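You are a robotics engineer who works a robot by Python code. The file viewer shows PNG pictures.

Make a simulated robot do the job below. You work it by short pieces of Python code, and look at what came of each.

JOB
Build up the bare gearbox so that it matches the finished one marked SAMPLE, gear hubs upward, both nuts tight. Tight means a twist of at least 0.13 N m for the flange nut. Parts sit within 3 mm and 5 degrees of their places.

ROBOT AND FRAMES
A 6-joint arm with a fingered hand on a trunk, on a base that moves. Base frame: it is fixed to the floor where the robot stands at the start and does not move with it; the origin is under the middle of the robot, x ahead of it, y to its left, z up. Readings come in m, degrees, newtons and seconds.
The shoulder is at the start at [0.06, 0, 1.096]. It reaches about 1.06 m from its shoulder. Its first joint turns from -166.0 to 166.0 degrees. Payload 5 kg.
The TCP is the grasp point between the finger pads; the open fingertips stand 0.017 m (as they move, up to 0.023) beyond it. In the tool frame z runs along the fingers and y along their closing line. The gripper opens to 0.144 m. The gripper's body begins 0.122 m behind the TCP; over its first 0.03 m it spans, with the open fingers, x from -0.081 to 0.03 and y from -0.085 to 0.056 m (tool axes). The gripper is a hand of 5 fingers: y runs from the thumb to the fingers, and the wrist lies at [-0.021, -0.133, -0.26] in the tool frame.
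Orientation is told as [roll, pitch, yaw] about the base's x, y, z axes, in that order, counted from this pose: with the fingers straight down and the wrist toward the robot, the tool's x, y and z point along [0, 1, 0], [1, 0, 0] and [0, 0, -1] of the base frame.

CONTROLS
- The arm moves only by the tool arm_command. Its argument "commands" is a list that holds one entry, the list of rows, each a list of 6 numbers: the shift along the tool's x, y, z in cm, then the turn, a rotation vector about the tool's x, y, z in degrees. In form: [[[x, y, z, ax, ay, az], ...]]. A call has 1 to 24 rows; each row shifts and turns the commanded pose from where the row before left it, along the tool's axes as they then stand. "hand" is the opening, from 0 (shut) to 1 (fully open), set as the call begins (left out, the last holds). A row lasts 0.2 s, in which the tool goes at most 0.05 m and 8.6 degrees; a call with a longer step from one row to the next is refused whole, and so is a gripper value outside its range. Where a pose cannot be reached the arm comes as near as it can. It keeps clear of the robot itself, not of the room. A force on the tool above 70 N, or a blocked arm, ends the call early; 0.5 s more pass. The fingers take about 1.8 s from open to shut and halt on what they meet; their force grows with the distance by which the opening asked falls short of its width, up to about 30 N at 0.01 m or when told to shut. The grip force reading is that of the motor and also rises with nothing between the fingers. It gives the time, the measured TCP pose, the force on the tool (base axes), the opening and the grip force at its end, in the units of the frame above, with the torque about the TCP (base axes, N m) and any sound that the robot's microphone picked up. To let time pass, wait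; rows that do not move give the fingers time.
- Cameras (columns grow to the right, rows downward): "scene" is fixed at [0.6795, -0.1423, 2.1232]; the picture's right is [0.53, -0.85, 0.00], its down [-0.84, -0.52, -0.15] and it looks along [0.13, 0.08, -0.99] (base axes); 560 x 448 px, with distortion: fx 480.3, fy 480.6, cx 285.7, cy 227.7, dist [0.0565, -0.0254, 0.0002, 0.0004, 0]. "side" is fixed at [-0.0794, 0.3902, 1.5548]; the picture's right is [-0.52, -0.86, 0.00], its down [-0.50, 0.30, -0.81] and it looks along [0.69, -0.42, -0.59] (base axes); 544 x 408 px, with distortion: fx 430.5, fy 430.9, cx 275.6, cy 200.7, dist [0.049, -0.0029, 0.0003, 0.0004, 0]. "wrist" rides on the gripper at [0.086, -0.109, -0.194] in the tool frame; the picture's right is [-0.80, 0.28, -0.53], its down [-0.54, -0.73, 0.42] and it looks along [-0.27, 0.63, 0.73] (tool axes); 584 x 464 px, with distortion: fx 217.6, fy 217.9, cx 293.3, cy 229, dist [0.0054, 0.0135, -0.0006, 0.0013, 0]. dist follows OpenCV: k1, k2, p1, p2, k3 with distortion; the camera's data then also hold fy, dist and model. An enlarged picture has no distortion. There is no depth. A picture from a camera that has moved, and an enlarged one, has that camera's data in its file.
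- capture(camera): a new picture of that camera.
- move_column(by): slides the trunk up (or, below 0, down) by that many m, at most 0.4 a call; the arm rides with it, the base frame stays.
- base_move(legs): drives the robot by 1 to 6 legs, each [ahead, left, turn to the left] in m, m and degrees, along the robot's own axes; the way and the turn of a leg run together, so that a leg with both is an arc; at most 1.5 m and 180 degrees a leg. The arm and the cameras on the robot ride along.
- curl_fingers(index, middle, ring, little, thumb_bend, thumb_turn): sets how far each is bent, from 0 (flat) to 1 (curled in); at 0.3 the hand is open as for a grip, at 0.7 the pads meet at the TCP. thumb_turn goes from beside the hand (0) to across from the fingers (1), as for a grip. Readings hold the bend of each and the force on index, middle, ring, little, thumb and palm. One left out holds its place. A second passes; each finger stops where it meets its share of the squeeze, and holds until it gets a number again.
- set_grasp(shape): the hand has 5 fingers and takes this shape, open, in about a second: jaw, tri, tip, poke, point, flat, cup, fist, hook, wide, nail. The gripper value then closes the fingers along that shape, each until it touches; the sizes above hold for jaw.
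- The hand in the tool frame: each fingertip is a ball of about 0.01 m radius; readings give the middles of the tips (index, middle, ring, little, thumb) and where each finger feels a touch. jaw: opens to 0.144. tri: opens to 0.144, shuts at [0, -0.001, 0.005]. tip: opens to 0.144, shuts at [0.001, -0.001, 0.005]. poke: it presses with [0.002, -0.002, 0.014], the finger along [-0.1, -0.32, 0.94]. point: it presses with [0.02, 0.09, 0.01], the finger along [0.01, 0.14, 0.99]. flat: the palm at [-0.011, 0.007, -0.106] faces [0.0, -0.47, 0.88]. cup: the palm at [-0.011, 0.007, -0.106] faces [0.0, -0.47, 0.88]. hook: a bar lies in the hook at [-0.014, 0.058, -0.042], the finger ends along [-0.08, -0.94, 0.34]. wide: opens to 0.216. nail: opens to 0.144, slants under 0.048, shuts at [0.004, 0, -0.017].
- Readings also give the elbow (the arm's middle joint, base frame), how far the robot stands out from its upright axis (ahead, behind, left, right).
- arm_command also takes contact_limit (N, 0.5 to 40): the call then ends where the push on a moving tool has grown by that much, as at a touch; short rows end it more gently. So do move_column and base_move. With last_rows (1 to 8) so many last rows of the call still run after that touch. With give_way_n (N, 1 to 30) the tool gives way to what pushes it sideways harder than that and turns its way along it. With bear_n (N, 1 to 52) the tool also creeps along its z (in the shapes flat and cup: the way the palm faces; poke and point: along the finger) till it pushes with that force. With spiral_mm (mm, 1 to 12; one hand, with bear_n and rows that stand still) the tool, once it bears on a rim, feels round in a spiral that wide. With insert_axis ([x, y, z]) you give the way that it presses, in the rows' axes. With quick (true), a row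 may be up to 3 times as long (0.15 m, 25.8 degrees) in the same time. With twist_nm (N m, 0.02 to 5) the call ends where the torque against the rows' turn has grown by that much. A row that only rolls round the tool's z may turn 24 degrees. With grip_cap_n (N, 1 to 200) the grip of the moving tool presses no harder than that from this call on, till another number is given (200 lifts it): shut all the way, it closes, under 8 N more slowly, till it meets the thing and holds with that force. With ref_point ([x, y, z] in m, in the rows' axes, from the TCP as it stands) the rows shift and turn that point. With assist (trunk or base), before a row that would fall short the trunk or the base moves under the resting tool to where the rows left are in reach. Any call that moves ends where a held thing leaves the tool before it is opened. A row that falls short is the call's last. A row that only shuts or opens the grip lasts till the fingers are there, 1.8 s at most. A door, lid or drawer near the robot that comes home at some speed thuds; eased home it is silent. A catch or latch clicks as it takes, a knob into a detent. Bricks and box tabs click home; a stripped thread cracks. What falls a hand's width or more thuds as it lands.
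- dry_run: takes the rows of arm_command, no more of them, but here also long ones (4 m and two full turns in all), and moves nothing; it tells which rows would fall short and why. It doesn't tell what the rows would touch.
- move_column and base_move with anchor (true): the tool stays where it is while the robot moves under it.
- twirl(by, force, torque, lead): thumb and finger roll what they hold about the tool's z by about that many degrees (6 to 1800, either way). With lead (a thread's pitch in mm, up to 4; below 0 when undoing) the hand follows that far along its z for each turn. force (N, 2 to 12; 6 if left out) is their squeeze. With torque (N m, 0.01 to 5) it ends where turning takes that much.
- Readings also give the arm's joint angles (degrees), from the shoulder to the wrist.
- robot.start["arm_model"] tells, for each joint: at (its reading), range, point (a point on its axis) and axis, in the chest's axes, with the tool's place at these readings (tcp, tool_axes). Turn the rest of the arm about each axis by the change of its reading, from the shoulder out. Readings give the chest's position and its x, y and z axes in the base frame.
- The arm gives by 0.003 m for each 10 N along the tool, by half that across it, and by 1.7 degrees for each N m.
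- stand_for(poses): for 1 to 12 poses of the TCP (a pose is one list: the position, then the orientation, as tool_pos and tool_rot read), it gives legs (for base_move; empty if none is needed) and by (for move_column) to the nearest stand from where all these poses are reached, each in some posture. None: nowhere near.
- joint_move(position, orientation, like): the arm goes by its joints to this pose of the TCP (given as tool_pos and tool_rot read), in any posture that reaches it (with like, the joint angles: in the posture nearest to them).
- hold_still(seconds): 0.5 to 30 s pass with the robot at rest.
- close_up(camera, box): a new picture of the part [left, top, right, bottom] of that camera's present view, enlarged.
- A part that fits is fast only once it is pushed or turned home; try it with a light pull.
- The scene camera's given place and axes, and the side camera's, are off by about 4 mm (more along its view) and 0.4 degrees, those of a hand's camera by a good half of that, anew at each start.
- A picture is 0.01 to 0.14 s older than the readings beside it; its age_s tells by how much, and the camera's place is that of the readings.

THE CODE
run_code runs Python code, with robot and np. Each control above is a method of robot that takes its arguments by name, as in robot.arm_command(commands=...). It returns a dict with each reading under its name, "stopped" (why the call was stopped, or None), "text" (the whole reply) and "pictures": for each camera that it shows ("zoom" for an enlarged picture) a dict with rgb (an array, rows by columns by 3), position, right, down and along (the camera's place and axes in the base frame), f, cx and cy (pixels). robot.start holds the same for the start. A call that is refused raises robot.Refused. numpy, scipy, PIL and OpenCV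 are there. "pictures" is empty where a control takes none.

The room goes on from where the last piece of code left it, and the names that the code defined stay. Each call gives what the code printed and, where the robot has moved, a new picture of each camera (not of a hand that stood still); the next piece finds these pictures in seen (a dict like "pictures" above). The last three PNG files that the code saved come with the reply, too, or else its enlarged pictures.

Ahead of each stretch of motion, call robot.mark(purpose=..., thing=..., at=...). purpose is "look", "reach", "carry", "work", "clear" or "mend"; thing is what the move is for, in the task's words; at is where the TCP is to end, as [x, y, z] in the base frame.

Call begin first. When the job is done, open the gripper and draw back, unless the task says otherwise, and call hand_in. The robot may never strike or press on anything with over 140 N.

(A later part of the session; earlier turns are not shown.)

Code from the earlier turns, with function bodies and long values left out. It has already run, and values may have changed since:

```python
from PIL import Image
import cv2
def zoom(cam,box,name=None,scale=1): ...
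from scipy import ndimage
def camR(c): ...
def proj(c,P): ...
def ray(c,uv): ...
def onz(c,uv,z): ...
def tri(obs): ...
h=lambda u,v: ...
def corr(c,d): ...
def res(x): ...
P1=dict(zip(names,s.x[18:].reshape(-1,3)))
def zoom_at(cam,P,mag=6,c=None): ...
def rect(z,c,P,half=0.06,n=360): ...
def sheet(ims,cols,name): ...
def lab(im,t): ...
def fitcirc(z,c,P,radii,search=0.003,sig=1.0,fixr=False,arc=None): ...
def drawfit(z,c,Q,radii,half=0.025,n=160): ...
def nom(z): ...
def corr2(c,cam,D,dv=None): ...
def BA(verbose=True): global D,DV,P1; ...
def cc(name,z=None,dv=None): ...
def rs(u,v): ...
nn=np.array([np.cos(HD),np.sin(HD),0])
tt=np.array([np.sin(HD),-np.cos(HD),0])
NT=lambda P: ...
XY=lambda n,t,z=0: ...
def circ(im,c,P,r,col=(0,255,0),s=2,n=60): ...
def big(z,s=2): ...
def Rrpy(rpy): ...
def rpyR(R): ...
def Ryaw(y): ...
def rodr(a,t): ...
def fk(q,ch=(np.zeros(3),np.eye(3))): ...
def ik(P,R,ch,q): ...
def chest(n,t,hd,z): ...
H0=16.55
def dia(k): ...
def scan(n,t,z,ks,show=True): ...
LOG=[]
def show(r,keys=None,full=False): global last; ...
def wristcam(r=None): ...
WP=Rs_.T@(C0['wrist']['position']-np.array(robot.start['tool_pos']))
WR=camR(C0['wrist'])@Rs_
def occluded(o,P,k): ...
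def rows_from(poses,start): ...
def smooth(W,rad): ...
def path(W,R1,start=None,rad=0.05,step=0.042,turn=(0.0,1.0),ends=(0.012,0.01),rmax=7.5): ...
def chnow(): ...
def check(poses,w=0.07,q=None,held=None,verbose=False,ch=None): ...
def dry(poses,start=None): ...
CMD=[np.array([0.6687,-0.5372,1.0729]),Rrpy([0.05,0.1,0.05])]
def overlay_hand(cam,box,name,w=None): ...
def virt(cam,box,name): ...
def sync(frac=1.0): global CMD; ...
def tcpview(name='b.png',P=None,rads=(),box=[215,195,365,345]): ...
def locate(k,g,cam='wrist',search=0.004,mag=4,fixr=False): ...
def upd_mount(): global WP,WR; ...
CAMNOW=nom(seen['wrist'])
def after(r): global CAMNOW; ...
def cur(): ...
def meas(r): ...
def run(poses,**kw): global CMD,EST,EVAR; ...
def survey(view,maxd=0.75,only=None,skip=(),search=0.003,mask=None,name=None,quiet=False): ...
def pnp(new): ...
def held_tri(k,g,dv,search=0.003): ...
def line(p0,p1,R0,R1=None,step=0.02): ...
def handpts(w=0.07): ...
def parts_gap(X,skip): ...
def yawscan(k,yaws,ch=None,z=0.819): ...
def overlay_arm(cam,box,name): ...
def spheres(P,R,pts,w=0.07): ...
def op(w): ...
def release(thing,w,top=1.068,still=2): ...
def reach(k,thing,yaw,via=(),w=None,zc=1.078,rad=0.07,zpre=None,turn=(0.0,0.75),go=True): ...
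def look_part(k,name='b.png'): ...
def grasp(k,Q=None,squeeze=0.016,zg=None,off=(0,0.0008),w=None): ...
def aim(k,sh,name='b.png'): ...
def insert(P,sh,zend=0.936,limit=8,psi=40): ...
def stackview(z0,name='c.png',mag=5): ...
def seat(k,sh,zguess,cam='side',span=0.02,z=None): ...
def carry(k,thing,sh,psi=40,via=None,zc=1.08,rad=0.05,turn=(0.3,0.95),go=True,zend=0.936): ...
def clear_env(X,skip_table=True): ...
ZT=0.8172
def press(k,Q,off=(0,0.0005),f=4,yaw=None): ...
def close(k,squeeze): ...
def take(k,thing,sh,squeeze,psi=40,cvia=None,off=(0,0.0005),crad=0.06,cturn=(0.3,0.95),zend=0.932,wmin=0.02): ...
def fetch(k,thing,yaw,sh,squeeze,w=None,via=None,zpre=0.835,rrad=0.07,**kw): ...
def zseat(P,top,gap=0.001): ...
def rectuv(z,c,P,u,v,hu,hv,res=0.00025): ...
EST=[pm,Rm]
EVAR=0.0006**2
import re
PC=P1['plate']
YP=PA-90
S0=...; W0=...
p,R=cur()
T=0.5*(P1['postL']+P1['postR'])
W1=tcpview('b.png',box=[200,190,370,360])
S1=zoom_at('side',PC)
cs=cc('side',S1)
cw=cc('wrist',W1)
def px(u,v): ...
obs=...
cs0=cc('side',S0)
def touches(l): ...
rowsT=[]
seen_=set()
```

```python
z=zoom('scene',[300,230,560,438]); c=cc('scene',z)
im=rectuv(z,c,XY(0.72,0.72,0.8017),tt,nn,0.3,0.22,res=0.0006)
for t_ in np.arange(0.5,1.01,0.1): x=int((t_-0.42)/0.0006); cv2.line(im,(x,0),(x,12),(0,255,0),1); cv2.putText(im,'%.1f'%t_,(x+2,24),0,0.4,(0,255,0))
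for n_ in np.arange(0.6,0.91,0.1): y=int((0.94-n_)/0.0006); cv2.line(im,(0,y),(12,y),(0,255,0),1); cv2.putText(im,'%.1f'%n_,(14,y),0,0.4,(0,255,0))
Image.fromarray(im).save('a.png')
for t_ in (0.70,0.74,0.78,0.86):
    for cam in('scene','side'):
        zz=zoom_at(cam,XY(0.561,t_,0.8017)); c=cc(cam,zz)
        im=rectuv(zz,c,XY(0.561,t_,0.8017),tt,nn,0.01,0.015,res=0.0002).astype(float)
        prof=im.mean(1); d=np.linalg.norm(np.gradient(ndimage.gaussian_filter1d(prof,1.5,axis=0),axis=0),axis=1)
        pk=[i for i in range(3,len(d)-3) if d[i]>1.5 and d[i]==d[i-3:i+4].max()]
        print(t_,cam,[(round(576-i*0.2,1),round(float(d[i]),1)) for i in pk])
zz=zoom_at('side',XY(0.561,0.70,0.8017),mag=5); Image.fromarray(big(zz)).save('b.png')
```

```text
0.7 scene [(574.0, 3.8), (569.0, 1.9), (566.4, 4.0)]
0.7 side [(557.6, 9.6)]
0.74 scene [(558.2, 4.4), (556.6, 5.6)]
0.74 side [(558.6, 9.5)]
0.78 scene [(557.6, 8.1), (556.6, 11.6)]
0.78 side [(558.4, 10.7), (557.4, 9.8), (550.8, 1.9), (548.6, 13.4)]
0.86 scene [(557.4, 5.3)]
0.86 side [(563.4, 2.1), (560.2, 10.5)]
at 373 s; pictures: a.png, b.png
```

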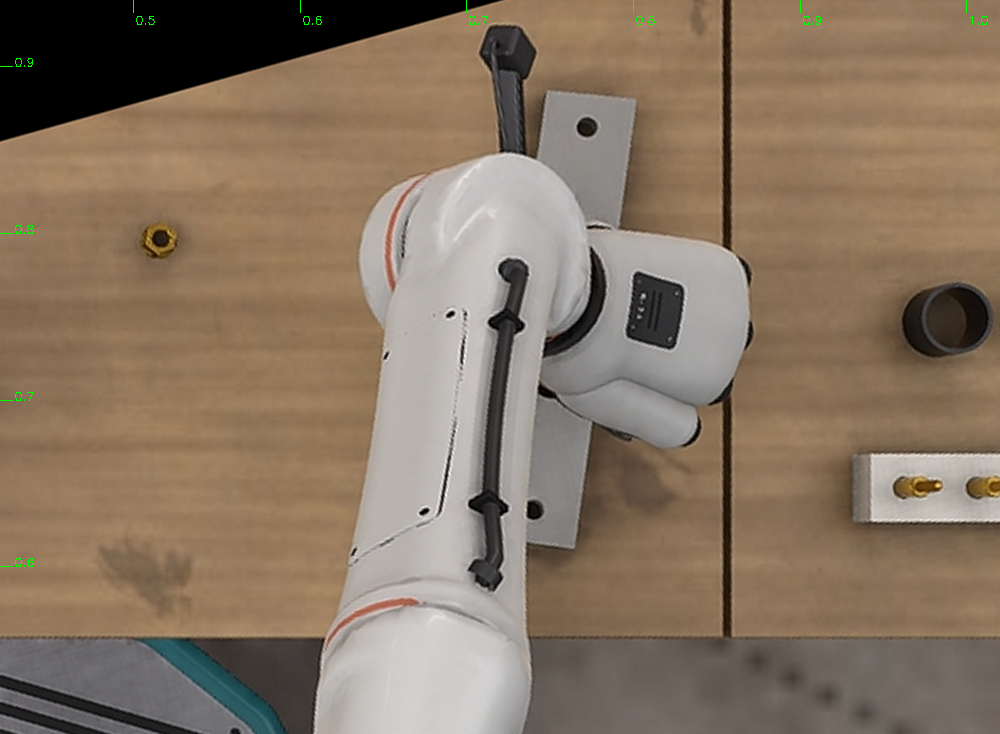

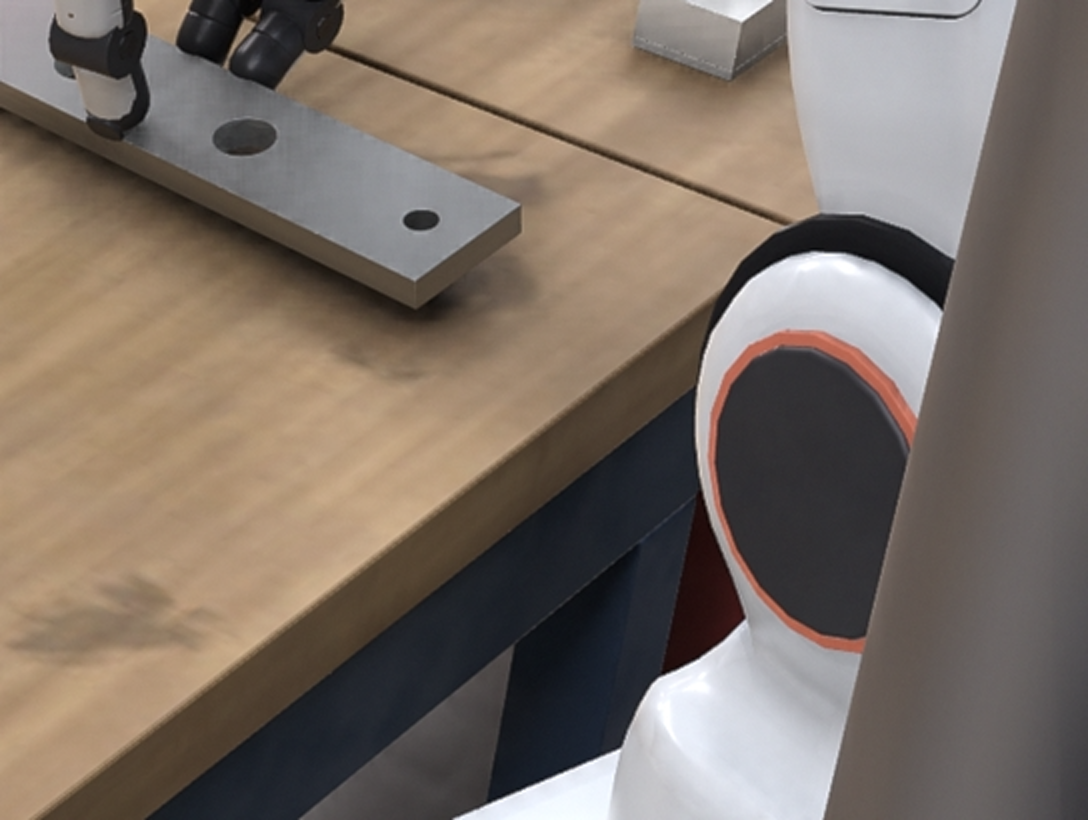

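```python
p,R=cur()
for t_ in (0.68,0.70,0.715):
    E=XY(0.577,t_,0.817); S=np.r_[p[:2],0.817]
    ps=path([E],Ryaw(H0),start=(S,R),step=0.015,rmax=5,ends=(0.004,0.004))
    print(t_,len(ps)); check(ps,w=0.055,verbose=(t_==0.70)); print(robot.dry_run(commands=[rows_from(ps[:24],CMD)])['text'].split('\n')[:-1])
T=0.5*(P1['postL']+P1['postR'])
ps2=path([XY(0.60,0.70,0.90),XY(0.70,0.62,1.085),np.r_[T[:2],1.085],np.r_[T[:2],1.06]],Ryaw(H0),start=(XY(0.577,0.70,0.817),Ryaw(H0)),rad=0.06)
q=check(ps,w=0.055); check(ps2,w=0.055,q=q,verbose=True)
print(robot.dry_run(commands=[rows_from(([ps[5],ps[10],ps[15],ps[-1]]+ps2)[:24],CMD)])['text'])
```

```text
0.68 21
rows 21 ikerr 48.8 elbow 123..147 wrist>=4 dq<=66 gap gearbox 205 (row 1) sample 291
['would fall short: row 11, 12, 13, 14, 15, 16, 17, 18, 19, 20, 21 (row 11: joint 3 at its end (1 is at the shoulder); short by 0.008 m and 4.0 degrees; the last pose is in reach with the trunk moved by -0.1 m; with assist the robot looks for a place from which the rows are in reach)']
0.7 21
[0.738 0.755 0.817] [  0.   0. -79.] [  5.  13.   0. 123. -67.  54.  99.] [  0. 123.  54.   5. 210. 291.]
[0.727 0.751 0.817] [  0.   0. -74.] [  6.  10.   0. 127. -69.  49.  98.] [  0. 127.  49.   4. 208. 294.]
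[0.717 0.748 0.817] [  0.   0. -69.] [  7.   8.   0. 131. -70.  45.  97.] [  0. 131.  45.   4. 209. 299.]
[0.709 0.745 0.817] [  0.   0. -64.] [  9.   5.   0. 134. -72.  40.  96.] [  0. 134.  40.   4. 213. 306.]
[0.701 0.742 0.817] [  0.  -0. -60.] [ 10.   3.   0. 136. -73.  36.  94.] [  0. 136.  36.   5. 219. 315.]
[0.693 0.74  0.817] [  0.  -0. -55.] [ 12.   1.   0. 139. -74.  31.  93.] [  0. 139.  31.   5. 227. 325.]
[0.686 0.737 0.817] [  0.  -0. -50.] [ 14.  -1.   0. 141. -75.  26.  90.] [  0. 141.  26.   5. 222. 337.]
[0.679 0.735 0.817] [  0.  -0. -45.] [ 16.  -3.   0. 143. -75.  21.  87.] [  0. 143.  21.   5. 218. 350.]
[0.672 0.732 0.817] [  0.  -0. -40.] [ 18.  -5.   0. 145. -73.  16.  83.] [  0. 145.  16.   5. 216. 364.]
[0.666 0.73  0.817] [  0.  -0. -35.] [ 21.  -6.   0. 146. -69.  11.  75.] [  0. 146.  11.   7. 217. 379.]
[0.659 0.728 0.817] [  0.  -0. -30.] [ 24.  -7.   0. 147. -54.   6.  57.] [  1. 147.   6.  18. 221. 395.]
[0.652 0.726 0.817] [  0.  -0. -25.] [ 26.  -8.   0. 147.  10.   3. -12.] [ 12. 147.   3.  69. 226. 412.]
[0.645 0.723 0.817] [  0.  -0. -21.] [ 29.  -9.   0. 147.  56.   7. -66.] [ 20. 147.   7.  54. 234. 429.]
[0.638 0.721 0.817] [  0.  -0. -16.] [ 32.  -9.   0. 147.  64.  12. -83.] [ 24. 147.  12.  17. 244. 446.]
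[0.631 0.718 0.817] [  0.  -0. -11.] [ 35.  -9.   0. 147.  65.  18. -93.] [ 26. 147.  18.  10. 255. 455.]
[0.624 0.716 0.817] [ 0. -0. -6.] [  38.   -9.    0.  147.   63.   23. -100.] [ 25. 147.  23.   7. 268. 455.]
[0.616 0.713 0.817] [ 0. -0. -1.] [  41.   -9.    0.  147.   61.   28. -106.] [ 22. 147.  28.   6. 282. 455.]
[0.607 0.71  0.817] [ 0. -0.  4.] [  43.   -8.    0.  147.   57.   33. -112.] [ 18. 147.  33.   6. 297. 455.]
[0.597 0.707 0.817] [ 0. -0.  9.] [  46.   -8.    0.  147.   54.   38. -117.] [ 13. 147.  38.   5. 313. 457.]
[0.586 0.703 0.817] [ 0. -0. 14.] [  48.   -8.    0.  147.   50.   43. -122.] [  9. 147.  43.   5. 330. 461.]
[0.577 0.7   0.817] [ 0.  0. 17.] [  50.   -8.    0.  147.   47.   47. -126.] [  9. 147.  47.   3. 328. 465.]
rows 21 ikerr 25.8 elbow 123..147 wrist>=3 dq<=69 gap gearbox 208 (row 1) sample 291
['would fall short: row 12, 13, 14, 16, 18, 20, 21 (row 12: joint 3 at its end (1 is at the shoulder); short by 0.009 m and 5.0 degrees; the last pose is in reach with the trunk moved by -0.05 m; with assist the robot looks for a place from which the rows are in reach)']
0.715 21
rows 21 ikerr 9.5 elbow 123..147 wrist>=4 dq<=78 gap gearbox 210 (row 1) sample 292
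['would fall short: row 13, 14, 16, 18, 20 (row 13: joint 3 at its end (1 is at the shoulder); short by 0.006 m and 4.0 degrees; another posture of the arm reaches the last pose; with assist the robot looks for a place from which the rows are in reach)']
rows 21 ikerr 9.5 elbow 123..147 wrist>=4 dq<=78 gap gearbox 210 (row 1) sample 292
[0.582 0.7   0.835] [ 0.  0. 17.] [  49.  -10.    0.  147.   43.   48. -121.] [  0. 147.  48.   5. 326. 461.]
[0.592 0.699 0.867] [ 0.  0. 17.] [  47.  -14.    0.  144.   38.   51. -114.] [  0. 144.  51.   8. 323. 452.]
[0.606 0.693 0.905] [ 0.  0. 17.] [  44.  -18.    0.  142.   32.   54. -105.] [  0. 142.  54.   8. 315. 438.]
[0.622 0.682 0.94 ] [ 0.  0. 17.] [ 41. -21.   0. 139.  27.  57. -97.] [  0. 139.  57.   8. 301. 418.]
[0.64  0.668 0.974] [ 0.  0. 17.] [ 36. -24.   0. 136.  23.  59. -89.] [  0. 136.  59.   8. 285. 396.]
[0.658 0.654 1.007] [ 0.  0. 17.] [ 32. -25.   0. 132.  18.  61. -81.] [  0. 132.  61.   8. 270. 374.]
[0.676 0.639 1.04 ] [ 0.  0. 17.] [ 27. -26.   0. 128.  14.  63. -74.] [  0. 128.  63.   7. 257. 356.]
[0.692 0.616 1.068] [ 0.  0. 17.] [ 22. -26.   0. 124.  10.  64. -66.] [  0. 124.  64.   8. 236. 336.]
[0.702 0.581 1.083] [ 0.  0. 17.] [ 14. -29.   0. 124.   5.  64. -56.] [  0. 124.  64.   9. 203. 313.]
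[0.705 0.541 1.085] [ 0.  0. 17.] [  7. -31.   0. 125.   1.  62. -46.] [  0. 125.  62.  10. 165. 292.]
[0.708 0.5   1.085] [ 0.  0. 17.] [ -2. -33.   0. 126.  -5.  60. -34.] [  0. 126.  60.  11. 127. 275.]
[0.711 0.46  1.085] [ 0.  0. 17.] [-11. -34.   0. 127. -12.  59. -22.] [  0. 127.  59.  12.  90. 260.]
[0.714 0.42  1.085] [ 0.  0. 17.] [-21. -33.   0. 126. -19.  58. -10.] [  0. 126.  58.  12.  59. 249.]
[0.717 0.38  1.085] [ 0.  0. 17.] [-30. -32.   0. 125. -26.  59.   1.] [  0. 125.  59.  11.  39. 245.]
[0.719 0.339 1.085] [ 0.  0. 17.] [-38. -29.   0. 124. -32.  60.  11.] [  0. 124.  60.  10.  38. 243.]
[0.722 0.299 1.085] [ 0.  0. 17.] [-45. -26.   0. 121. -38.  62.  20.] [  0. 121.  62.   8.  41. 240.]
[0.725 0.262 1.083] [ 0.  0. 17.] [-50. -22.   0. 119. -42.  63.  27.] [  0. 119.  63.   7.  38. 237.]
[0.726 0.238 1.074] [ 0.  0. 17.] [-54. -19.   0. 118. -44.  63.  31.] [  0. 118.  63.   5.  35. 231.]
[0.727 0.233 1.06 ] [ 0.  0. 17.] [-54. -19.   0. 119. -44.  61.  34.] [  0. 119.  61.   2.  28. 226.]
rows 19 ikerr 0.0 elbow 118..147 wrist>=48 dq<=12 gap gearbox 28 (row 18) sample 226
would fall short: row 3, 4, 5, 10, 11, 12, 13, 14, 15, 16, 17, 18, 19, 20, 21, 22, 23 (row 3: joint 3 at its end (1 is at the shoulder); short by 0.032 m and 21.0 degrees; another posture of the arm reaches the last pose; with assist the robot looks for a place from which the rows are in reach)
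fingertips at the last pose, as now bent (base frame): [[0.785, 0.004, 1.053], [0.792, -0.02, 1.053], [0.767, -0.05, 1.151], [0.771, -0.067, 1.158], [0.735, -0.023, 1.055]]
at 373 s; pictures: scene, wrist, side
```

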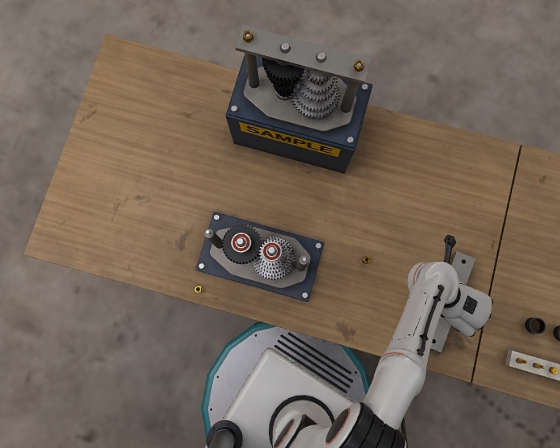

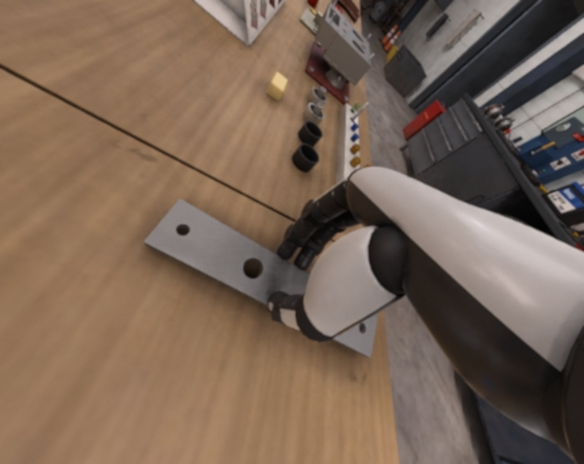

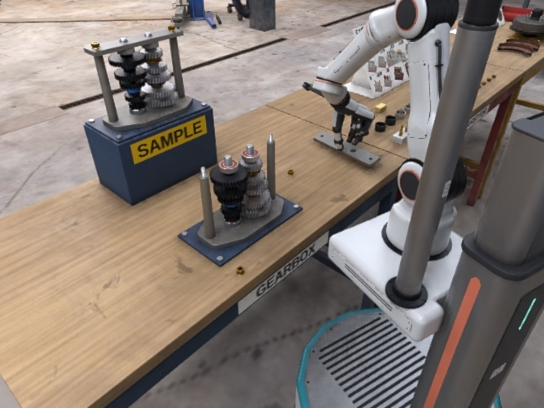

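```python
ch0=chnow(); E=XY(0.577,0.68,0.817); S=np.r_[p[:2],0.817]
psd=path([E],Ryaw(H0),start=(S,R),step=0.015,rmax=5,ends=(0.004,0.004))
psc=path([XY(0.60,0.68,0.90),XY(0.70,0.60,1.085),np.r_[T[:2],1.085],np.r_[T[:2],1.025]],Ryaw(H0),start=(E,Ryaw(H0)),rad=0.06)
for dn,dt in [(-0.15,0),(-0.2,0),(-0.25,0),(-0.15,-0.08),(-0.2,-0.06),(-0.2,0.06),(-0.25,-0.06)]:
    ch=(ch0[0]+dn*nn+dt*tt,ch0[1]); print(dn,dt)
    q,e,_=ik(S,R,ch,last['joint angles']); print('  start',q.round(0),round(e,4))
    q=check(psd,w=0.055,q=q,ch=ch); print('  edge',q.round(0)); q=check(psc,w=0.055,q=q,ch=ch); print('  placed',q.round(0))
```

```text
-0.15 0
  start [ -0.  34.   0.  91. -63.  69.  89.] 0.0
rows 21 ikerr 0.1 elbow 95..136 wrist>=6 dq<=50 gap gearbox 205 (row 1) sample 291
  edge [  26.    3.    0.  136.   57.   31. -107.]
rows 19 ikerr 0.0 elbow 100..135 wrist>=32 dq<=10 gap gearbox 18 (row 18) sample 215
  placed [-43.   3.   0. 103. -36.  49.  27.]
-0.2 0
  start [ -2.  42.   0.  79. -63.  74.  85.] 0.0
rows 21 ikerr 0.1 elbow 83..129 wrist>=7 dq<=36 gap gearbox 205 (row 1) sample 291
  edge [  21.    8.    0.  129.   56.   28. -100.]
rows 19 ikerr 0.0 elbow 91..128 wrist>=29 dq<=10 gap gearbox 18 (row 18) sample 215
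  placed [-40.  10.   0.  95. -34.  50.  22.]
-0.25 0
  start [ -3.  50.   0.  64. -63.  81.  79.] 0.0
rows 21 ikerr 0.1 elbow 70..122 wrist>=10 dq<=30 gap gearbox 205 (row 1) sample 291
  edge [ 17.  14.   0. 122.  53.  26. -92.]
rows 19 ikerr 0.0 elbow 81..121 wrist>=28 dq<=9 gap gearbox 18 (row 18) sample 215
  placed [-38.  18.   0.  85. -32.  51.  18.]
-0.15 -0.08
  start [  7.  38.   0.  84. -62.  66.  83.] 0.0
rows 21 ikerr 0.1 elbow 89..126 wrist>=8 dq<=34 gap gearbox 205 (row 1) sample 291
  edge [  34.   11.    0.  126.   51.   38. -110.]
rows 19 ikerr 0.0 elbow 101..125 wrist>=39 dq<=8 gap gearbox 18 (row 18) sample 215
  placed [-33.  -2.   0. 109. -28.  45.  15.]
-0.2 -0.06
  start [  4.  44.   0.  74. -62.  72.  80.] 0.0
rows 21 ikerr 0.1 elbow 79..122 wrist>=10 dq<=30 gap gearbox 205 (row 1) sample 291
  edge [  27.   14.    0.  122.   51.   33. -102.]
rows 19 ikerr 0.0 elbow 94..121 wrist>=35 dq<=8 gap gearbox 18 (row 18) sample 215
  placed [-34.   7.   0.  99. -28.  46.  15.]
-0.2 0.06
  start [ -7.  40.   0.  82. -63.  77.  89.] 0.0
rows 21 ikerr 0.1 elbow 87..135 wrist>=6 dq<=43 gap gearbox 205 (row 1) sample 291
  edge [ 14.   4.   0. 135.  61.  22. -96.]
rows 19 ikerr 0.0 elbow 85..134 wrist>=24 dq<=12 gap gearbox 18 (row 18) sample 215
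  placed [-46.  14.   0.  89. -39.  54.  28.]
-0.25 -0.06
  start [  2.  53.   0.  58. -63.  79.  74.] 0.0001
rows 21 ikerr 0.1 elbow 64..115 wrist>=13 dq<=24 gap gearbox 205 (row 1) sample 291
  edge [ 23.  19.   0. 115.  49.  32. -95.]
rows 19 ikerr 0.0 elbow 85..114 wrist>=33 dq<=8 gap gearbox 18 (row 18) sample 215
  placed [-32.  14.   0.  89. -27.  48.  11.]
at 373 s; pictures: none, as the robot has not moved
```

```python
print('turn at this stand')
for M in (XY(0.748,0.70,0.817),XY(0.77,0.71,0.817)):
    psd=path([M],Ryaw(H0),start=(S,R),step=0.015,rmax=5,ends=(0.004,0.004))
    q=check(psd,w=0.055); print('  end',q.round(0))
print('base back first')
for dn,dt in [(-0.2,-0.06),(-0.22,-0.04),(-0.17,-0.08)]:
    ch=(ch0[0]+dn*nn+dt*tt,ch0[1]); print(dn,dt)
    psd=path([XY(0.735,0.70,0.817),XY(0.577,0.695,0.817)],Ryaw(H0),start=(S,R),step=0.024,rmax=6.5,ends=(0.004,0.006),turn=(0,0.55),rad=0.04)
    q,e,_=ik(S,R,ch,last['joint angles']); print('  start',q.round(0),round(e,4))
    q=check(psd,w=0.055,q=q,ch=ch,verbose=(dn==-0.2)); print('  edge',q.round(0))
```

```text
turn at this stand
rows 20 ikerr 0.1 elbow 122..135 wrist>=5 dq<=49 gap gearbox 206 (row 2) sample 278
  end [  26.    7.    0.  131.   56.   31. -105.]
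rows 20 ikerr 0.1 elbow 122..133 wrist>=5 dq<=46 gap gearbox 208 (row 1) sample 277
  end [  25.   10.    0.  127.   54.   31. -102.]
base back first
-0.2 -0.06
  start [  4.  44.   0.  74. -62.  72.  80.] 0.0
[0.746 0.749 0.817] [  0.   0. -77.] [  3.  42.   0.  78. -62.  67.  80.] [  0.  78.  67.   5. 204. 281.]
[0.744 0.74  0.817] [  0.   0. -71.] [  3.  39.   0.  83. -61.  61.  78.] [  0.  83.  61.   6. 198. 275.]
[0.742 0.733 0.817] [  0.   0. -64.] [  3.  36.   0.  87. -61.  54.  77.] [  0.  87.  54.   6. 196. 274.]
[0.74  0.726 0.817] [  0.  -0. -58.] [  4.  34.   0.  91. -60.  48.  75.] [  0.  91.  48.   6. 197. 277.]
[0.737 0.721 0.817] [  0.  -0. -52.] [  5.  32.   0.  94. -59.  42.  72.] [  0.  94.  42.   6. 202. 283.]
[0.733 0.716 0.817] [  0.  -0. -45.] [  5.  30.   0.  97. -57.  36.  68.] [  0.  97.  36.   6. 200. 294.]
[0.729 0.711 0.817] [  0.  -0. -39.] [  7.  29.   0. 100. -54.  30.  62.] [  0. 100.  30.   6. 191. 307.]
[0.724 0.707 0.817] [  0.  -0. -32.] [  8.  27.   0. 102. -49.  25.  54.] [  0. 102.  25.   8. 187. 323.]
[0.719 0.704 0.817] [  0.  -0. -26.] [  9.  26.   0. 104. -40.  20.  42.] [  0. 104.  20.  12. 188. 341.]
[0.714 0.702 0.817] [  0.  -0. -19.] [ 11.  25.   0. 106. -25.  16.  24.] [  0. 106.  16.  19. 193. 361.]
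[0.708 0.7   0.817] [  0.  -0. -13.] [ 13.  24.   0. 107.  -3.  14.  -4.] [  0. 107.  14.  28. 202. 382.]
[0.701 0.699 0.817] [ 0. -0. -6.] [ 15.  24.   0. 107.  19.  15. -33.] [  0. 107.  15.  29. 215. 390.]
[0.694 0.699 0.817] [ 0. -0.  0.] [ 17.  24.   0. 107.  34.  19. -56.] [  0. 107.  19.  23. 231. 388.]
[0.686 0.698 0.817] [ 0. -0.  7.] [ 19.  24.   0. 107.  41.  24. -71.] [  0. 107.  24.  16. 249. 388.]
[0.677 0.698 0.817] [ 0. -0. 13.] [ 21.  24.   0. 107.  43.  30. -83.] [  0. 107.  30.  12. 269. 390.]
[0.659 0.698 0.817] [ 0.  0. 17.] [ 22.  23.   0. 108.  45.  33. -91.] [  0. 108.  33.   7. 287. 401.]
[0.635 0.697 0.817] [ 0.  0. 17.] [ 24.  21.   0. 112.  47.  33. -94.] [  0. 112.  33.   4. 300. 418.]
[0.611 0.696 0.817] [ 0.  0. 17.] [ 26.  18.   0. 116.  48.  34. -98.] [  0. 116.  34.   4. 315. 435.]
[0.589 0.695 0.817] [ 0.  0. 17.] [  28.   16.    0.  119.   49.   34. -101.] [  0. 119.  34.   3. 320. 452.]
[0.577 0.695 0.817] [ 0.  0. 17.] [  29.   15.    0.  120.   50.   35. -103.] [  0. 120.  35.   2. 323. 462.]
rows 20 ikerr 0.1 elbow 78..120 wrist>=14 dq<=29 gap gearbox 187 (row 7) sample 274
  edge [  29.   15.    0.  120.   50.   35. -103.]
-0.22 -0.04
  start [  1.  47.   0.  70. -62.  75.  79.] 0.0
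rows 20 ikerr 0.1 elbow 75..120 wrist>=15 dq<=29 gap gearbox 187 (row 7) sample 274
  edge [ 25.  15.   0. 120.  51.  32. -99.]
-0.17 -0.08
  start [  6.  41.   0.  79. -62.  68.  81.] 0.0
rows 20 ikerr 0.1 elbow 84..121 wrist>=13 dq<=32 gap gearbox 187 (row 7) sample 274
  edge [  33.   14.    0.  121.   49.   38. -107.]
at 373 s; pictures: none, as the robot has not moved
```

```python
ez=np.array([0,0,1.])
psd=path([XY(0.70,0.705,0.817),XY(0.577,0.695,0.817)],Ryaw(H0),start=(S,R),step=0.02,rmax=5.5,ends=(0.004,0.006),turn=(0,0.85),rad=0.05)
E=psd[-1][0]
psc=path([XY(0.60,0.69,0.90),XY(0.70,0.60,1.085),np.r_[T[:2],1.085],np.r_[T[:2],1.025]],Ryaw(H0),start=(E,Ryaw(H0)),rad=0.06)
for dn,dt,dz in [(0,0,-0.15),(0,0,-0.2),(0,0,-0.25),(0,0,-0.3),(-0.15,-0.03,-0.12),(-0.2,-0.06,-0.1)]:
    ch=(ch0[0]+dn*nn+dt*tt+dz*ez,ch0[1]); print(dn,dt,dz)
    q,e,_=ik(S,R,ch,last['joint angles']); print('  start',q.round(0),round(e,4))
    q=check(psd,w=0.055,q=q,ch=ch); print('  edge',q.round(0)); q=check(psc,w=0.055,q=q,ch=ch); print('  placed',q.round(0))
print([ (l['chest position'][2]) for l in LOG[:12]])
```

```text
0 0 -0.15
  start [  5.   3.   0. 111. -62.  74.  75.] 0.0
rows 21 ikerr 0.1 elbow 114..137 wrist>=35 dq<=15 gap gearbox 193 (row 8) sample 283
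  edge [  50.  -25.    0.  137.   22.   68. -104.]
rows 19 ikerr 0.0 elbow 96..135 wrist>=70 dq<=10 gap gearbox 18 (row 18) sample 215
  placed [-54. -18.   0. 103. -46.  78.  20.]
0 0 -0.2
  start [  5.   1.   0. 107. -62.  81.  68.] 0.0001
rows 21 ikerr 0.0 elbow 110..132 wrist>=44 dq<=13 gap gearbox 193 (row 8) sample 283
  edge [  50.  -27.    0.  132.   17.   75. -101.]
rows 19 ikerr 0.0 elbow 86..129 wrist>=77 dq<=9 gap gearbox 18 (row 18) sample 215
  placed [-54. -16.   0.  94. -48.  86.  14.]
0 0 -0.25
  start [  5.  -0.   0. 101. -63.  88.  61.] 0.0
rows 21 ikerr 0.0 elbow 104..125 wrist>=53 dq<=12 gap gearbox 193 (row 8) sample 283
  edge [ 50. -28.   0. 125.  12.  83. -99.]
rows 19 ikerr 0.0 elbow 74..123 wrist>=85 dq<=9 gap gearbox 18 (row 18) sample 215
  placed [-54. -13.   0.  84. -51.  95.   8.]
0 0 -0.3
  start [  5.  -1.   0.  94. -65.  95.  54.] 0.0
rows 21 ikerr 0.0 elbow 97..118 wrist>=61 dq<=11 gap gearbox 193 (row 8) sample 283
  edge [ 50. -28.   0. 118.   8.  90. -97.]
rows 19 ikerr 0.0 elbow 59..115 wrist>=92 dq<=9 gap gearbox 18 (row 18) sample 215
  placed [-54.  -9.   0.  72. -55. 104.   1.]
-0.15 -0.03 -0.12
  start [  2.  28.   0.  82. -63.  80.  73.] 0.0
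rows 21 ikerr 0.1 elbow 87..124 wrist>=27 dq<=16 gap gearbox 193 (row 8) sample 283
  edge [ 31.  -4.   0. 124.  29.  48. -88.]
rows 19 ikerr 0.0 elbow 83..122 wrist>=50 dq<=7 gap gearbox 18 (row 18) sample 215
  placed [-39.  -0.   0.  90. -35.  66.  10.]
-0.2 -0.06 -0.1
  start [  4.  39.   0.  68. -63.  83.  69.] 0.0
rows 21 ikerr 0.1 elbow 73..116 wrist>=26 dq<=16 gap gearbox 193 (row 8) sample 283
  edge [ 29.   6.   0. 116.  31.  45. -87.]
rows 19 ikerr 0.0 elbow 78..114 wrist>=47 dq<=6 gap gearbox 18 (row 18) sample 215
  placed [-34.   6.   0.  86. -30.  62.   5.]
[1.0959, 1.0115, 1.0115, 1.0107, 1.0102, 1.0102, 1.0102, 1.0102, 1.0109, 1.0109, 1.0109, 1.0102]
at 373 s; pictures: none, as the robot has not moved
```

```python
up=np.array([0,0,0.2])
print(robot.dry_run(commands=[rows_from([(a+up,b) for a,b in psd],CMD)])['text'])
print(robot.dry_run(commands=[rows_from([(a+up,b) for a,b in [psd[5],psd[10],psd[15],psd[-1]]+psc][:24],CMD)])['text'])
p,R=cur(); robot.mark(purpose='mend',thing='top plate',at=[float(p[0]),float(p[1]),0.826])
r=run([(p-[0,0,0.004],R),(p-[0,0,0.008],R)],contact_limit=8)
p,R=cur(); G=p+R@[0,-0.005,0]; G[2]=0.829
r=run([(p,R),(0.5*(p+G),R),(G,Ryaw(YP))],hand=op(0.069))
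def plate_pose(cam_list=('side',),g1=None,g4=None,z=0.8142,search=0.008):
    out=[]
    for k,g in(('h1',g1),('h4',g4)):
        Q,rr,sc,im,zz,c=locate(k,np.r_[g[:2],z],cam=cam_list[0],search=search,fixr=True); out.append(Q); print(k,Q.round(4),round(sc,1),end=' ')
    C_=0.5*(out[0]+out[1]); d=out[0]-out[1]; a=np.degrees(np.arctan2(d[1],d[0])); print('centre',C_.round(4),NT(C_).round(4),'axis',round(a,2),'len',np.linalg.norm(d).round(4)); return C_,a
Cn,An=plate_pose(('side',),np.array([1.045,-0.492]),np.array([0.817,-0.522]))
print('in tool',(cur()[1].T@(Cn-cur()[0])*1000).round(1)); Image.fromarray(big(zoom_at('side',PC))).save('c.png')
```

```text
would fall short: row 15, 16, 17, 18, 19, 20, 21 (row 15: the arm would meet the robot's body; short by 0.008 m and 5.0 degrees; the last pose is in reach with the trunk moved by 0.1 m; with assist the robot looks for a place from which the rows are in reach)
fingertips at the last pose, as now bent (base frame): [[0.773, -0.482, 1.011], [0.78, -0.505, 1.011], [0.754, -0.536, 1.109], [0.758, -0.553, 1.116], [0.722, -0.509, 1.013]]
would fall short: row 3, 4, 5, 6, 7, 8, 9, 10 (row 3: the arm would meet the robot's body; short by 0.016 m and 12.0 degrees; another posture of the arm reaches the last pose; with assist the robot looks for a place from which the rows are in reach)
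fingertips at the last pose, as now bent (base frame): [[0.785, 0.005, 1.218], [0.793, -0.019, 1.218], [0.767, -0.05, 1.316], [0.771, -0.067, 1.323], [0.735, -0.023, 1.22]]
clock 373.5 | ft_force [0.1, -0.3, -1.0] | moment [0.01, -0.01, 0.0] | gripper_width 0.0325 | gripper_force 0.1 | finger forces [0.0, 0.1, 0.0, 0.0, 0.0, 0.0] | joint angles [5.0, 13.4, 0.0, 119.3, -65.4, 58.8, 96.0] | stopped stopped in row 2: the held thing left the tool; the commanded pose is now the measured one ["joints allow a turn about the tool's z of: [150.0, -50.0]", 'stopped in row 2: the held thing left the tool; the commanded pose is now the measured one']
  TCP [ 0.9335 -0.5145  0.8355] [  0.22   0.11 -82.5 ] chest z 1.0106 read-aim mm [ 0.3 -0.8  9.4] tips [[0.0123, 0.0271, 0.0053], [-0.0132, 0.0269, 0.0063], [0.0005, -0.0283, 0.0052]]
clock 375.7 | ft_force [0.1, 0.0, 0.5] | moment [0.02, 0.02, -0.02] | gripper_width 0.0687 | gripper_force 0.1 | finger forces [0.1, 0.1, 0.0, 0.1, 0.0, 0.0] | joint angles [4.2, 14.0, 0.0, 119.7, -65.7, 58.6, 97.5] | stopped None ["joints allow a turn about the tool's z of: [150.0, -50.0]"]
  TCP [ 0.9328 -0.5088  0.829 ] [  0.13   0.02 -82.59] chest z 1.0106 read-aim mm [-0.   1.5  0. ] tips [[0.0119, 0.0453, 0.0062], [-0.0137, 0.0457, 0.0061], [0.0, -0.0457, 0.0051]]
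h1 [ 1.0418 -0.4878  0.8142] 4.6 h4 [ 0.8147 -0.5182  0.8142] 4.6 centre [ 0.9283 -0.503   0.8142] [0.7465 0.7466 0.8142] axis 7.62 len 0.2291
in tool [-3.8 -6.3 14.8]
at 376 s; pictures: scene, wrist, side, c.png
```

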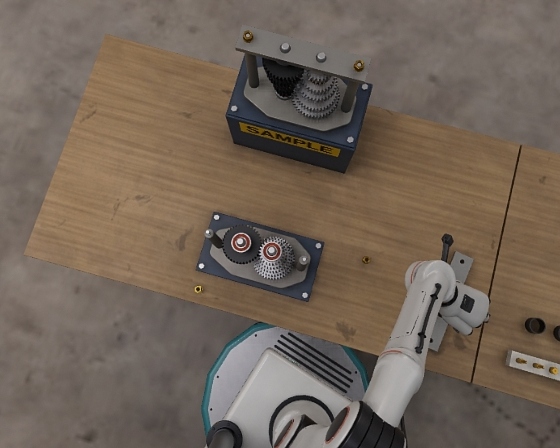

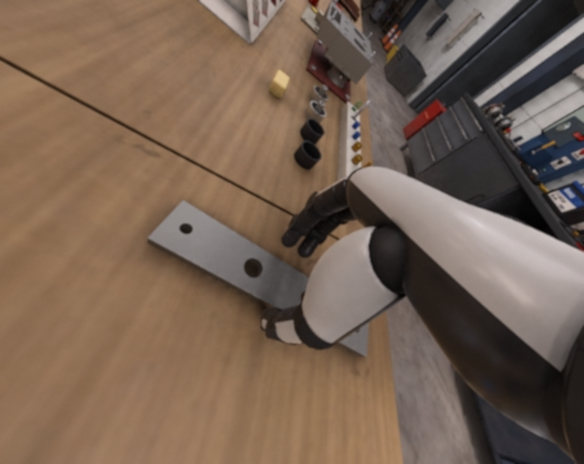

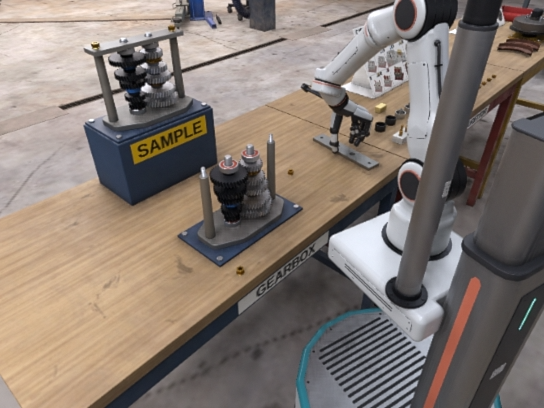

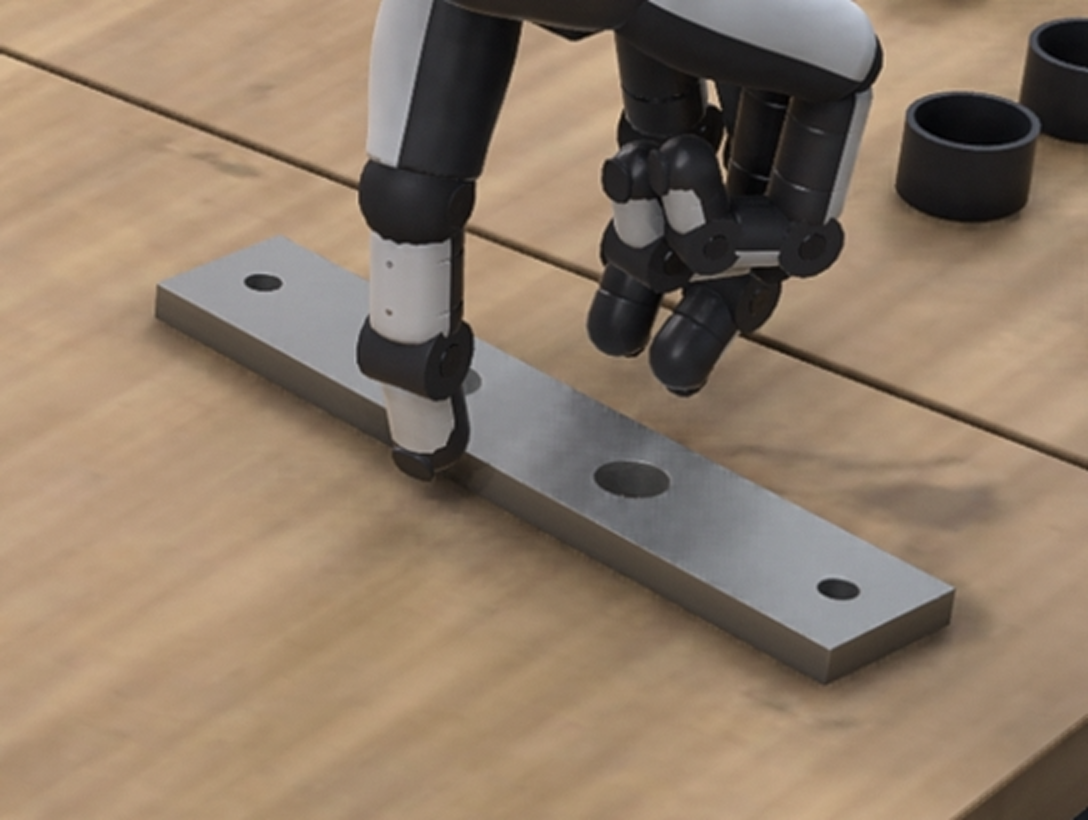

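```python
ch0=chnow(); S=np.r_[Cn[:2],0.817]; RS=Ryaw(An-90)
def dragpath(S,RS,M,E,R1,ch,q0,turn=0.6,qmax=14,step=0.022,rmax=6.5):
    fine=path([M,E],R1,start=(S,RS),step=0.002,rmax=0.5,ends=(0.002,0.002),turn=(0,turn),rad=0.04)
    fine=[(S,RS)]+fine; q=q0; Q=[]
    for P_,R_ in fine: q,e,_=ik(P_,R_,ch,q); Q.append(q)
    Q=np.array(Q); Pp=np.array([f[0] for f in fine]); Y=np.array([rpyR(f[1])[2] for f in fine])
    dt=np.maximum.reduce([np.abs(np.diff(Q,axis=0)).max(1)/qmax,np.linalg.norm(np.diff(Pp,axis=0),axis=1)/step,np.abs(np.diff(Y))/rmax])
    Tt=np.r_[0,np.cumsum(dt)]; n=int(np.ceil(Tt[-1]))+1
    u=np.r_[0.4,0.4+np.arange(1,n-1)*(Tt[-1]-0.8)/(n-2),Tt[-1]]
    return [(np.array([np.interp(x,Tt,Pp[:,i]) for i in range(3)]),Ryaw(np.interp(x,Tt,Y))) for x in u]
for dn,dt in [(-0.2,-0.06),(-0.24,-0.06),(-0.24,-0.10),(-0.28,-0.04)]:
    ch=(ch0[0]+dn*nn+dt*tt,ch0[1]); print(dn,dt)
    q,e,_=ik(S,RS,ch,last['joint angles']); print('  start',q.round(0),round(e,4))
    psd=dragpath(S,RS,XY(0.735,0.705,0.817),XY(0.577,0.70,0.817),Ryaw(H0),ch,q)
    q=check(psd,w=0.055,q=q,ch=ch); print('  edge',q.round(0))
    psc=path([XY(0.60,0.69,0.90),XY(0.70,0.60,1.085),np.r_[T[:2],1.085],np.r_[T[:2],1.025]],Ryaw(H0),start=(psd[-1][0],Ryaw(H0)),rad=0.06)
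    q=check(psc,w=0.055,q=q,ch=ch); print('  placed',q.round(0))
```

```text
-0.2 -0.06
  start [  3.  44.   0.  75. -62.  73.  81.] 0.0
rows 24 ikerr 0.1 elbow 77..120 wrist>=13 dq<=14 gap gearbox 186 (row 2) sample 269
  edge [  29.   16.    0.  120.   50.   35. -103.]
rows 19 ikerr 0.0 elbow 94..119 wrist>=36 dq<=8 gap gearbox 18 (row 18) sample 215
  placed [-34.   7.   0.  99. -28.  46.  15.]
-0.24 -0.06
  start [  1.  51.   0.  63. -63.  78.  76.] 0.0
rows 23 ikerr 0.1 elbow 66..114 wrist>=16 dq<=14 gap gearbox 186 (row 2) sample 269
  edge [ 26.  19.   0. 114.  48.  34. -97.]
rows 19 ikerr 0.0 elbow 87..113 wrist>=35 dq<=8 gap gearbox 18 (row 18) sample 215
  placed [-33.  13.   0.  91. -27.  48.  12.]
-0.24 -0.1
  start [  5.  53.   0.  58. -62.  78.  72.] 0.0001
rows 22 ikerr 0.1 elbow 61..109 wrist>=18 dq<=14 gap gearbox 186 (row 2) sample 269
  edge [ 29.  23.   0. 109.  44.  37. -98.]
rows 19 ikerr 0.0 elbow 83..108 wrist>=39 dq<=7 gap gearbox 18 (row 18) sample 215
  placed [-28.  11.   0.  93. -23.  46.   6.]
-0.28 -0.04
  start [ -1.  58.   0.  50. -64.  85.  71.] 0.0
rows 22 ikerr 0.1 elbow 54..111 wrist>=18 dq<=14 gap gearbox 186 (row 2) sample 269
  edge [ 21.  22.   0. 111.  46.  31. -90.]
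rows 19 ikerr 0.0 elbow 77..110 wrist>=33 dq<=8 gap gearbox 18 (row 18) sample 215
  placed [-33.  20.   0.  81. -28.  51.  11.]
at 376 s; pictures: none, as the robot has not moved
```

```python
def resync(r):
    global EST,EVAR
    show(r); after(r); pm,Rm=meas(r); EST=[pm,Rm]; EVAR=0.0006**2; sync(); print('  TCP',pm.round(4),rpyR(Rm).round(2),'base',r['robot x, y, heading'],'chest',r['chest position'])
p,R=cur(); robot.mark(purpose='mend',thing='top plate',at=[float(Cn[0]),float(Cn[1]),0.817])
r=robot.base_move(legs=[[-0.235,0.012,0.0]],anchor=True); resync(r)
p,R=cur(); Rc=camR(CAMNOW).T@WR; pc=np.array(CAMNOW['position'])-Rc@WP
u_=np.array([np.cos(np.radians(An)),np.sin(np.radians(An)),0])
for k,s in(('h1',0.1148),('h2',0.0374)):
    Q,rr,sc,im,z,c=locate(k,Cn+s*u_,cam='wrist',search=0.004); print(k,((Q-Cn-s*u_)*1000).round(1),np.round(rr,4),round(sc,1),'in tool',(Rc.T@(Q-pc)*1000).round(1))
print('centre in tool (map)',(R.T@(Cn-p)*1000).round(1))
```

```text
clock 381.3 | ft_force [0.3, -0.1, 0.6] | moment [0.0, 0.02, 0.0] | gripper_width 0.0687 | gripper_force 0.0 | finger forces [0.0, 0.0, 0.1, 0.1, 0.0, 0.1] | joint angles [3.8, 48.1, 0.0, 65.4, -62.1, 76.2, 75.0] | stopped None []
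  TCP [ 0.9318 -0.5098  0.8279] [  0.23   0.04 -82.53] base [0.1488, -0.3405, 0.2] chest [0.1522, -0.3366, 1.0115]
h1 [ 1.  -2.6  0. ] [0.0058] 4.0 in tool [112.5  -4.5  14.3]
h2 [ 1.3 -2.2  0. ] [0.0107] 3.5 in tool [35.4 -4.6 13.9]
centre in tool (map) [-2.7 -7.2 13.7]
at 381 s; pictures: scene, wrist, side, 944_zoom.png, 946_zoom.png
```

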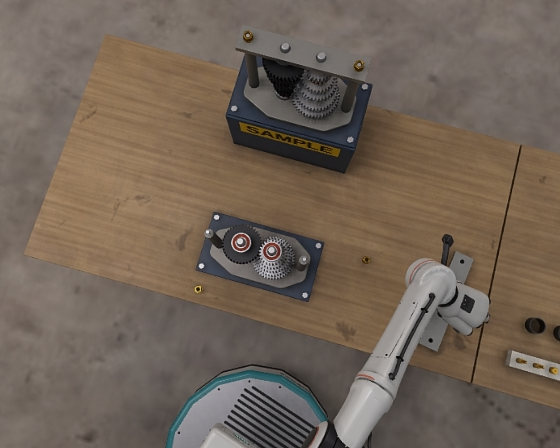

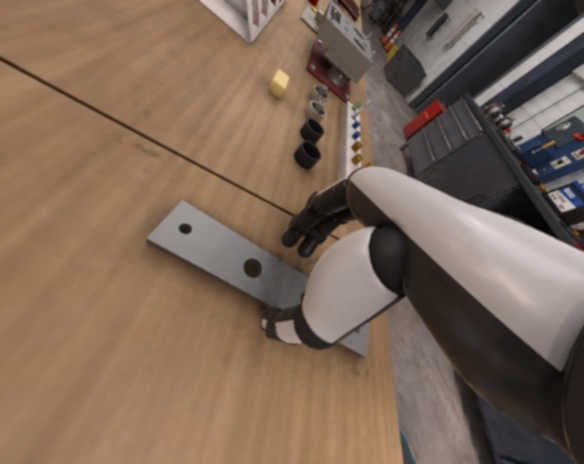

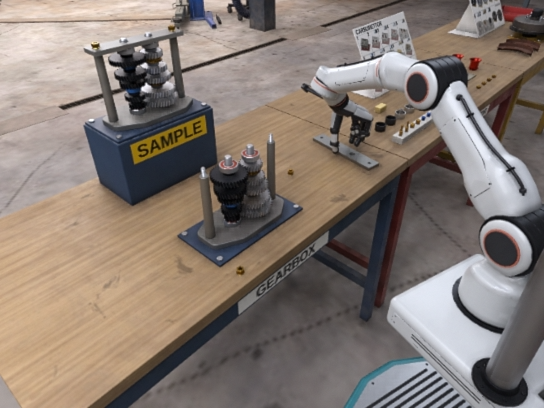

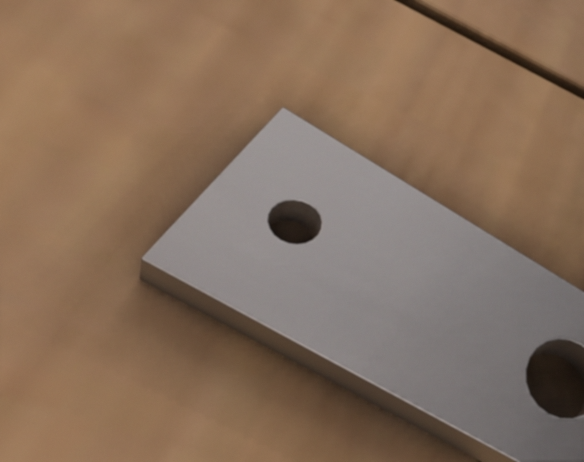

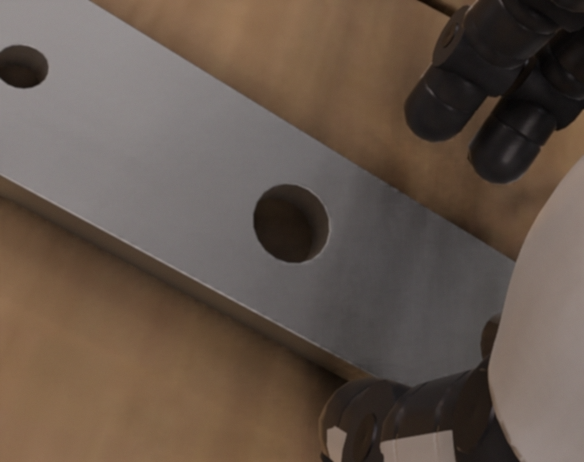

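```python
p,R=cur(); G=p+R@[-0.0022,-0.005,0]; R=Ryaw(An-90); d=p[2]-ZT-0.004
r=run([(np.r_[G[:2],p[2]-d*u],R) for u in(0.3,0.8,1,1,1,1)],bear_n=4)
ok=not r['stopped'] and cur()[0][2]<0.8192
if ok:
    p,R=cur(); r=run([(p,R)]*3,hand=op(0.036),bear_n=4,grip_cap_n=16)
    ok=r['gripper_force']>8 and r['gripper_width']>0.04
if ok:
    p,R=cur(); zt=p[2]
    psd=dragpath(p,Ryaw(rpyR(R)[2]),XY(0.735,0.705,zt),XY(0.578,0.70,zt),Ryaw(H0),chnow(),np.array(last['joint angles'],float))
    check(psd,w=0.055); dr=robot.dry_run(commands=[rows_from(psd,CMD)])['text']; print(dr)
    if dr.startswith('every row'):
        robot.mark(purpose='mend',thing='top plate',at=[float(x) for x in psd[-1][0]])
        r=run(psd,bear_n=4)
        print(NT(cur()[0]))
        tcpview('b.png',box=[150,130,450,400]); Image.fromarray(big(zoom_at('side',cur()[0],mag=4))).save('c.png')
```

```text
clock 382.7 | ft_force [-0.3, -0.7, 2.5] | moment [-0.12, 0.0, -0.01] | gripper_width 0.0705 | gripper_force 0.1 | finger forces [0.2, 2.7, 0.1, 0.0, 0.6, 0.1] | joint angles [3.3, 48.4, 0.0, 66.7, -62.4, 75.1, 77.0] | stopped None ['mean force: [-0.05, -0.34, 3.16]', 'touch: [-, [-0.0181, 0.0428, 0.0166], -, -, [0.0053, -0.0518, 0.0162]]', "joints allow a turn about the tool's z of: [30.0, -60.0]"]
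  TCP [ 0.9298 -0.5039  0.8176] [  0.16  -0.12 -82.51] chest z 1.0115 read-aim mm [ 0.8  1.2 -3.6] tips [[0.0119, 0.0453, 0.0062], [-0.0135, 0.0452, 0.0052], [-0.0004, -0.0459, 0.004]]
clock 383.8 | ft_force [0.0, -0.1, 4.1] | moment [0.13, -0.01, 0.01] | gripper_width 0.0498 | gripper_force 16.0 | finger forces [7.2, 5.2, 0.0, 0.1, 13.7, 0.0] | joint angles [3.4, 48.4, 0.0, 66.7, -62.1, 74.9, 77.0] | stopped None ['mean force: [-0.3, -0.65, 4.59]', 'touch: [[0.0131, 0.0264, 0.0081], [-0.0128, 0.0252, 0.0046], -, -, [0.0011, -0.0303, 0.0089]]', "joints allow a turn about the tool's z of: [30.0, -60.0]"]
  TCP [ 0.9297 -0.5041  0.8166] [  0.32   0.1  -82.51] chest z 1.0115 read-aim mm [-0.1 -0.1 -1. ] tips [[0.0122, 0.0329, 0.0051], [-0.0127, 0.0334, 0.0054], [-0.0007, -0.0354, 0.0039]]
rows 23 ikerr 0.1 elbow 69..114 wrist>=15 dq<=14 gap gearbox 187 (row 7) sample 269
every row is in reach
fingertips at the last pose, as now bent (base frame): [[0.781, -0.486, 0.81], [0.788, -0.51, 0.81], [0.754, -0.543, 0.899], [0.757, -0.559, 0.908], [0.719, -0.517, 0.812]]
clock 388.8 | ft_force [1.7, 0.6, 5.1] | moment [0.0, 0.04, 0.03] | gripper_width 0.0459 | gripper_force 16.0 | finger forces [7.5, 8.0, 0.1, 0.0, 13.5, 0.0] | joint angles [28.6, 19.2, 0.0, 114.2, 46.7, 35.7, -99.5] | stopped None ['touch: [[0.0125, 0.0253, 0.0059], [-0.0124, 0.0261, 0.0057], -, -, [-0.0018, -0.027, 0.006]]', "joints allow a turn about the tool's z of: [20.0, -80.0]"]
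  TCP [ 0.754  -0.5078  0.8179] [-0.11  0.11 16.58] chest z 1.0103 read-aim mm [ 0.5 -1.4  1.4] tips [[0.0131, 0.0324, 0.0058], [-0.0116, 0.0333, 0.006], [-0.0021, -0.0352, 0.004]]
[0.5781 0.7015 0.8179]
at 389 s; pictures: scene, wrist, side, b.png, c.png
```

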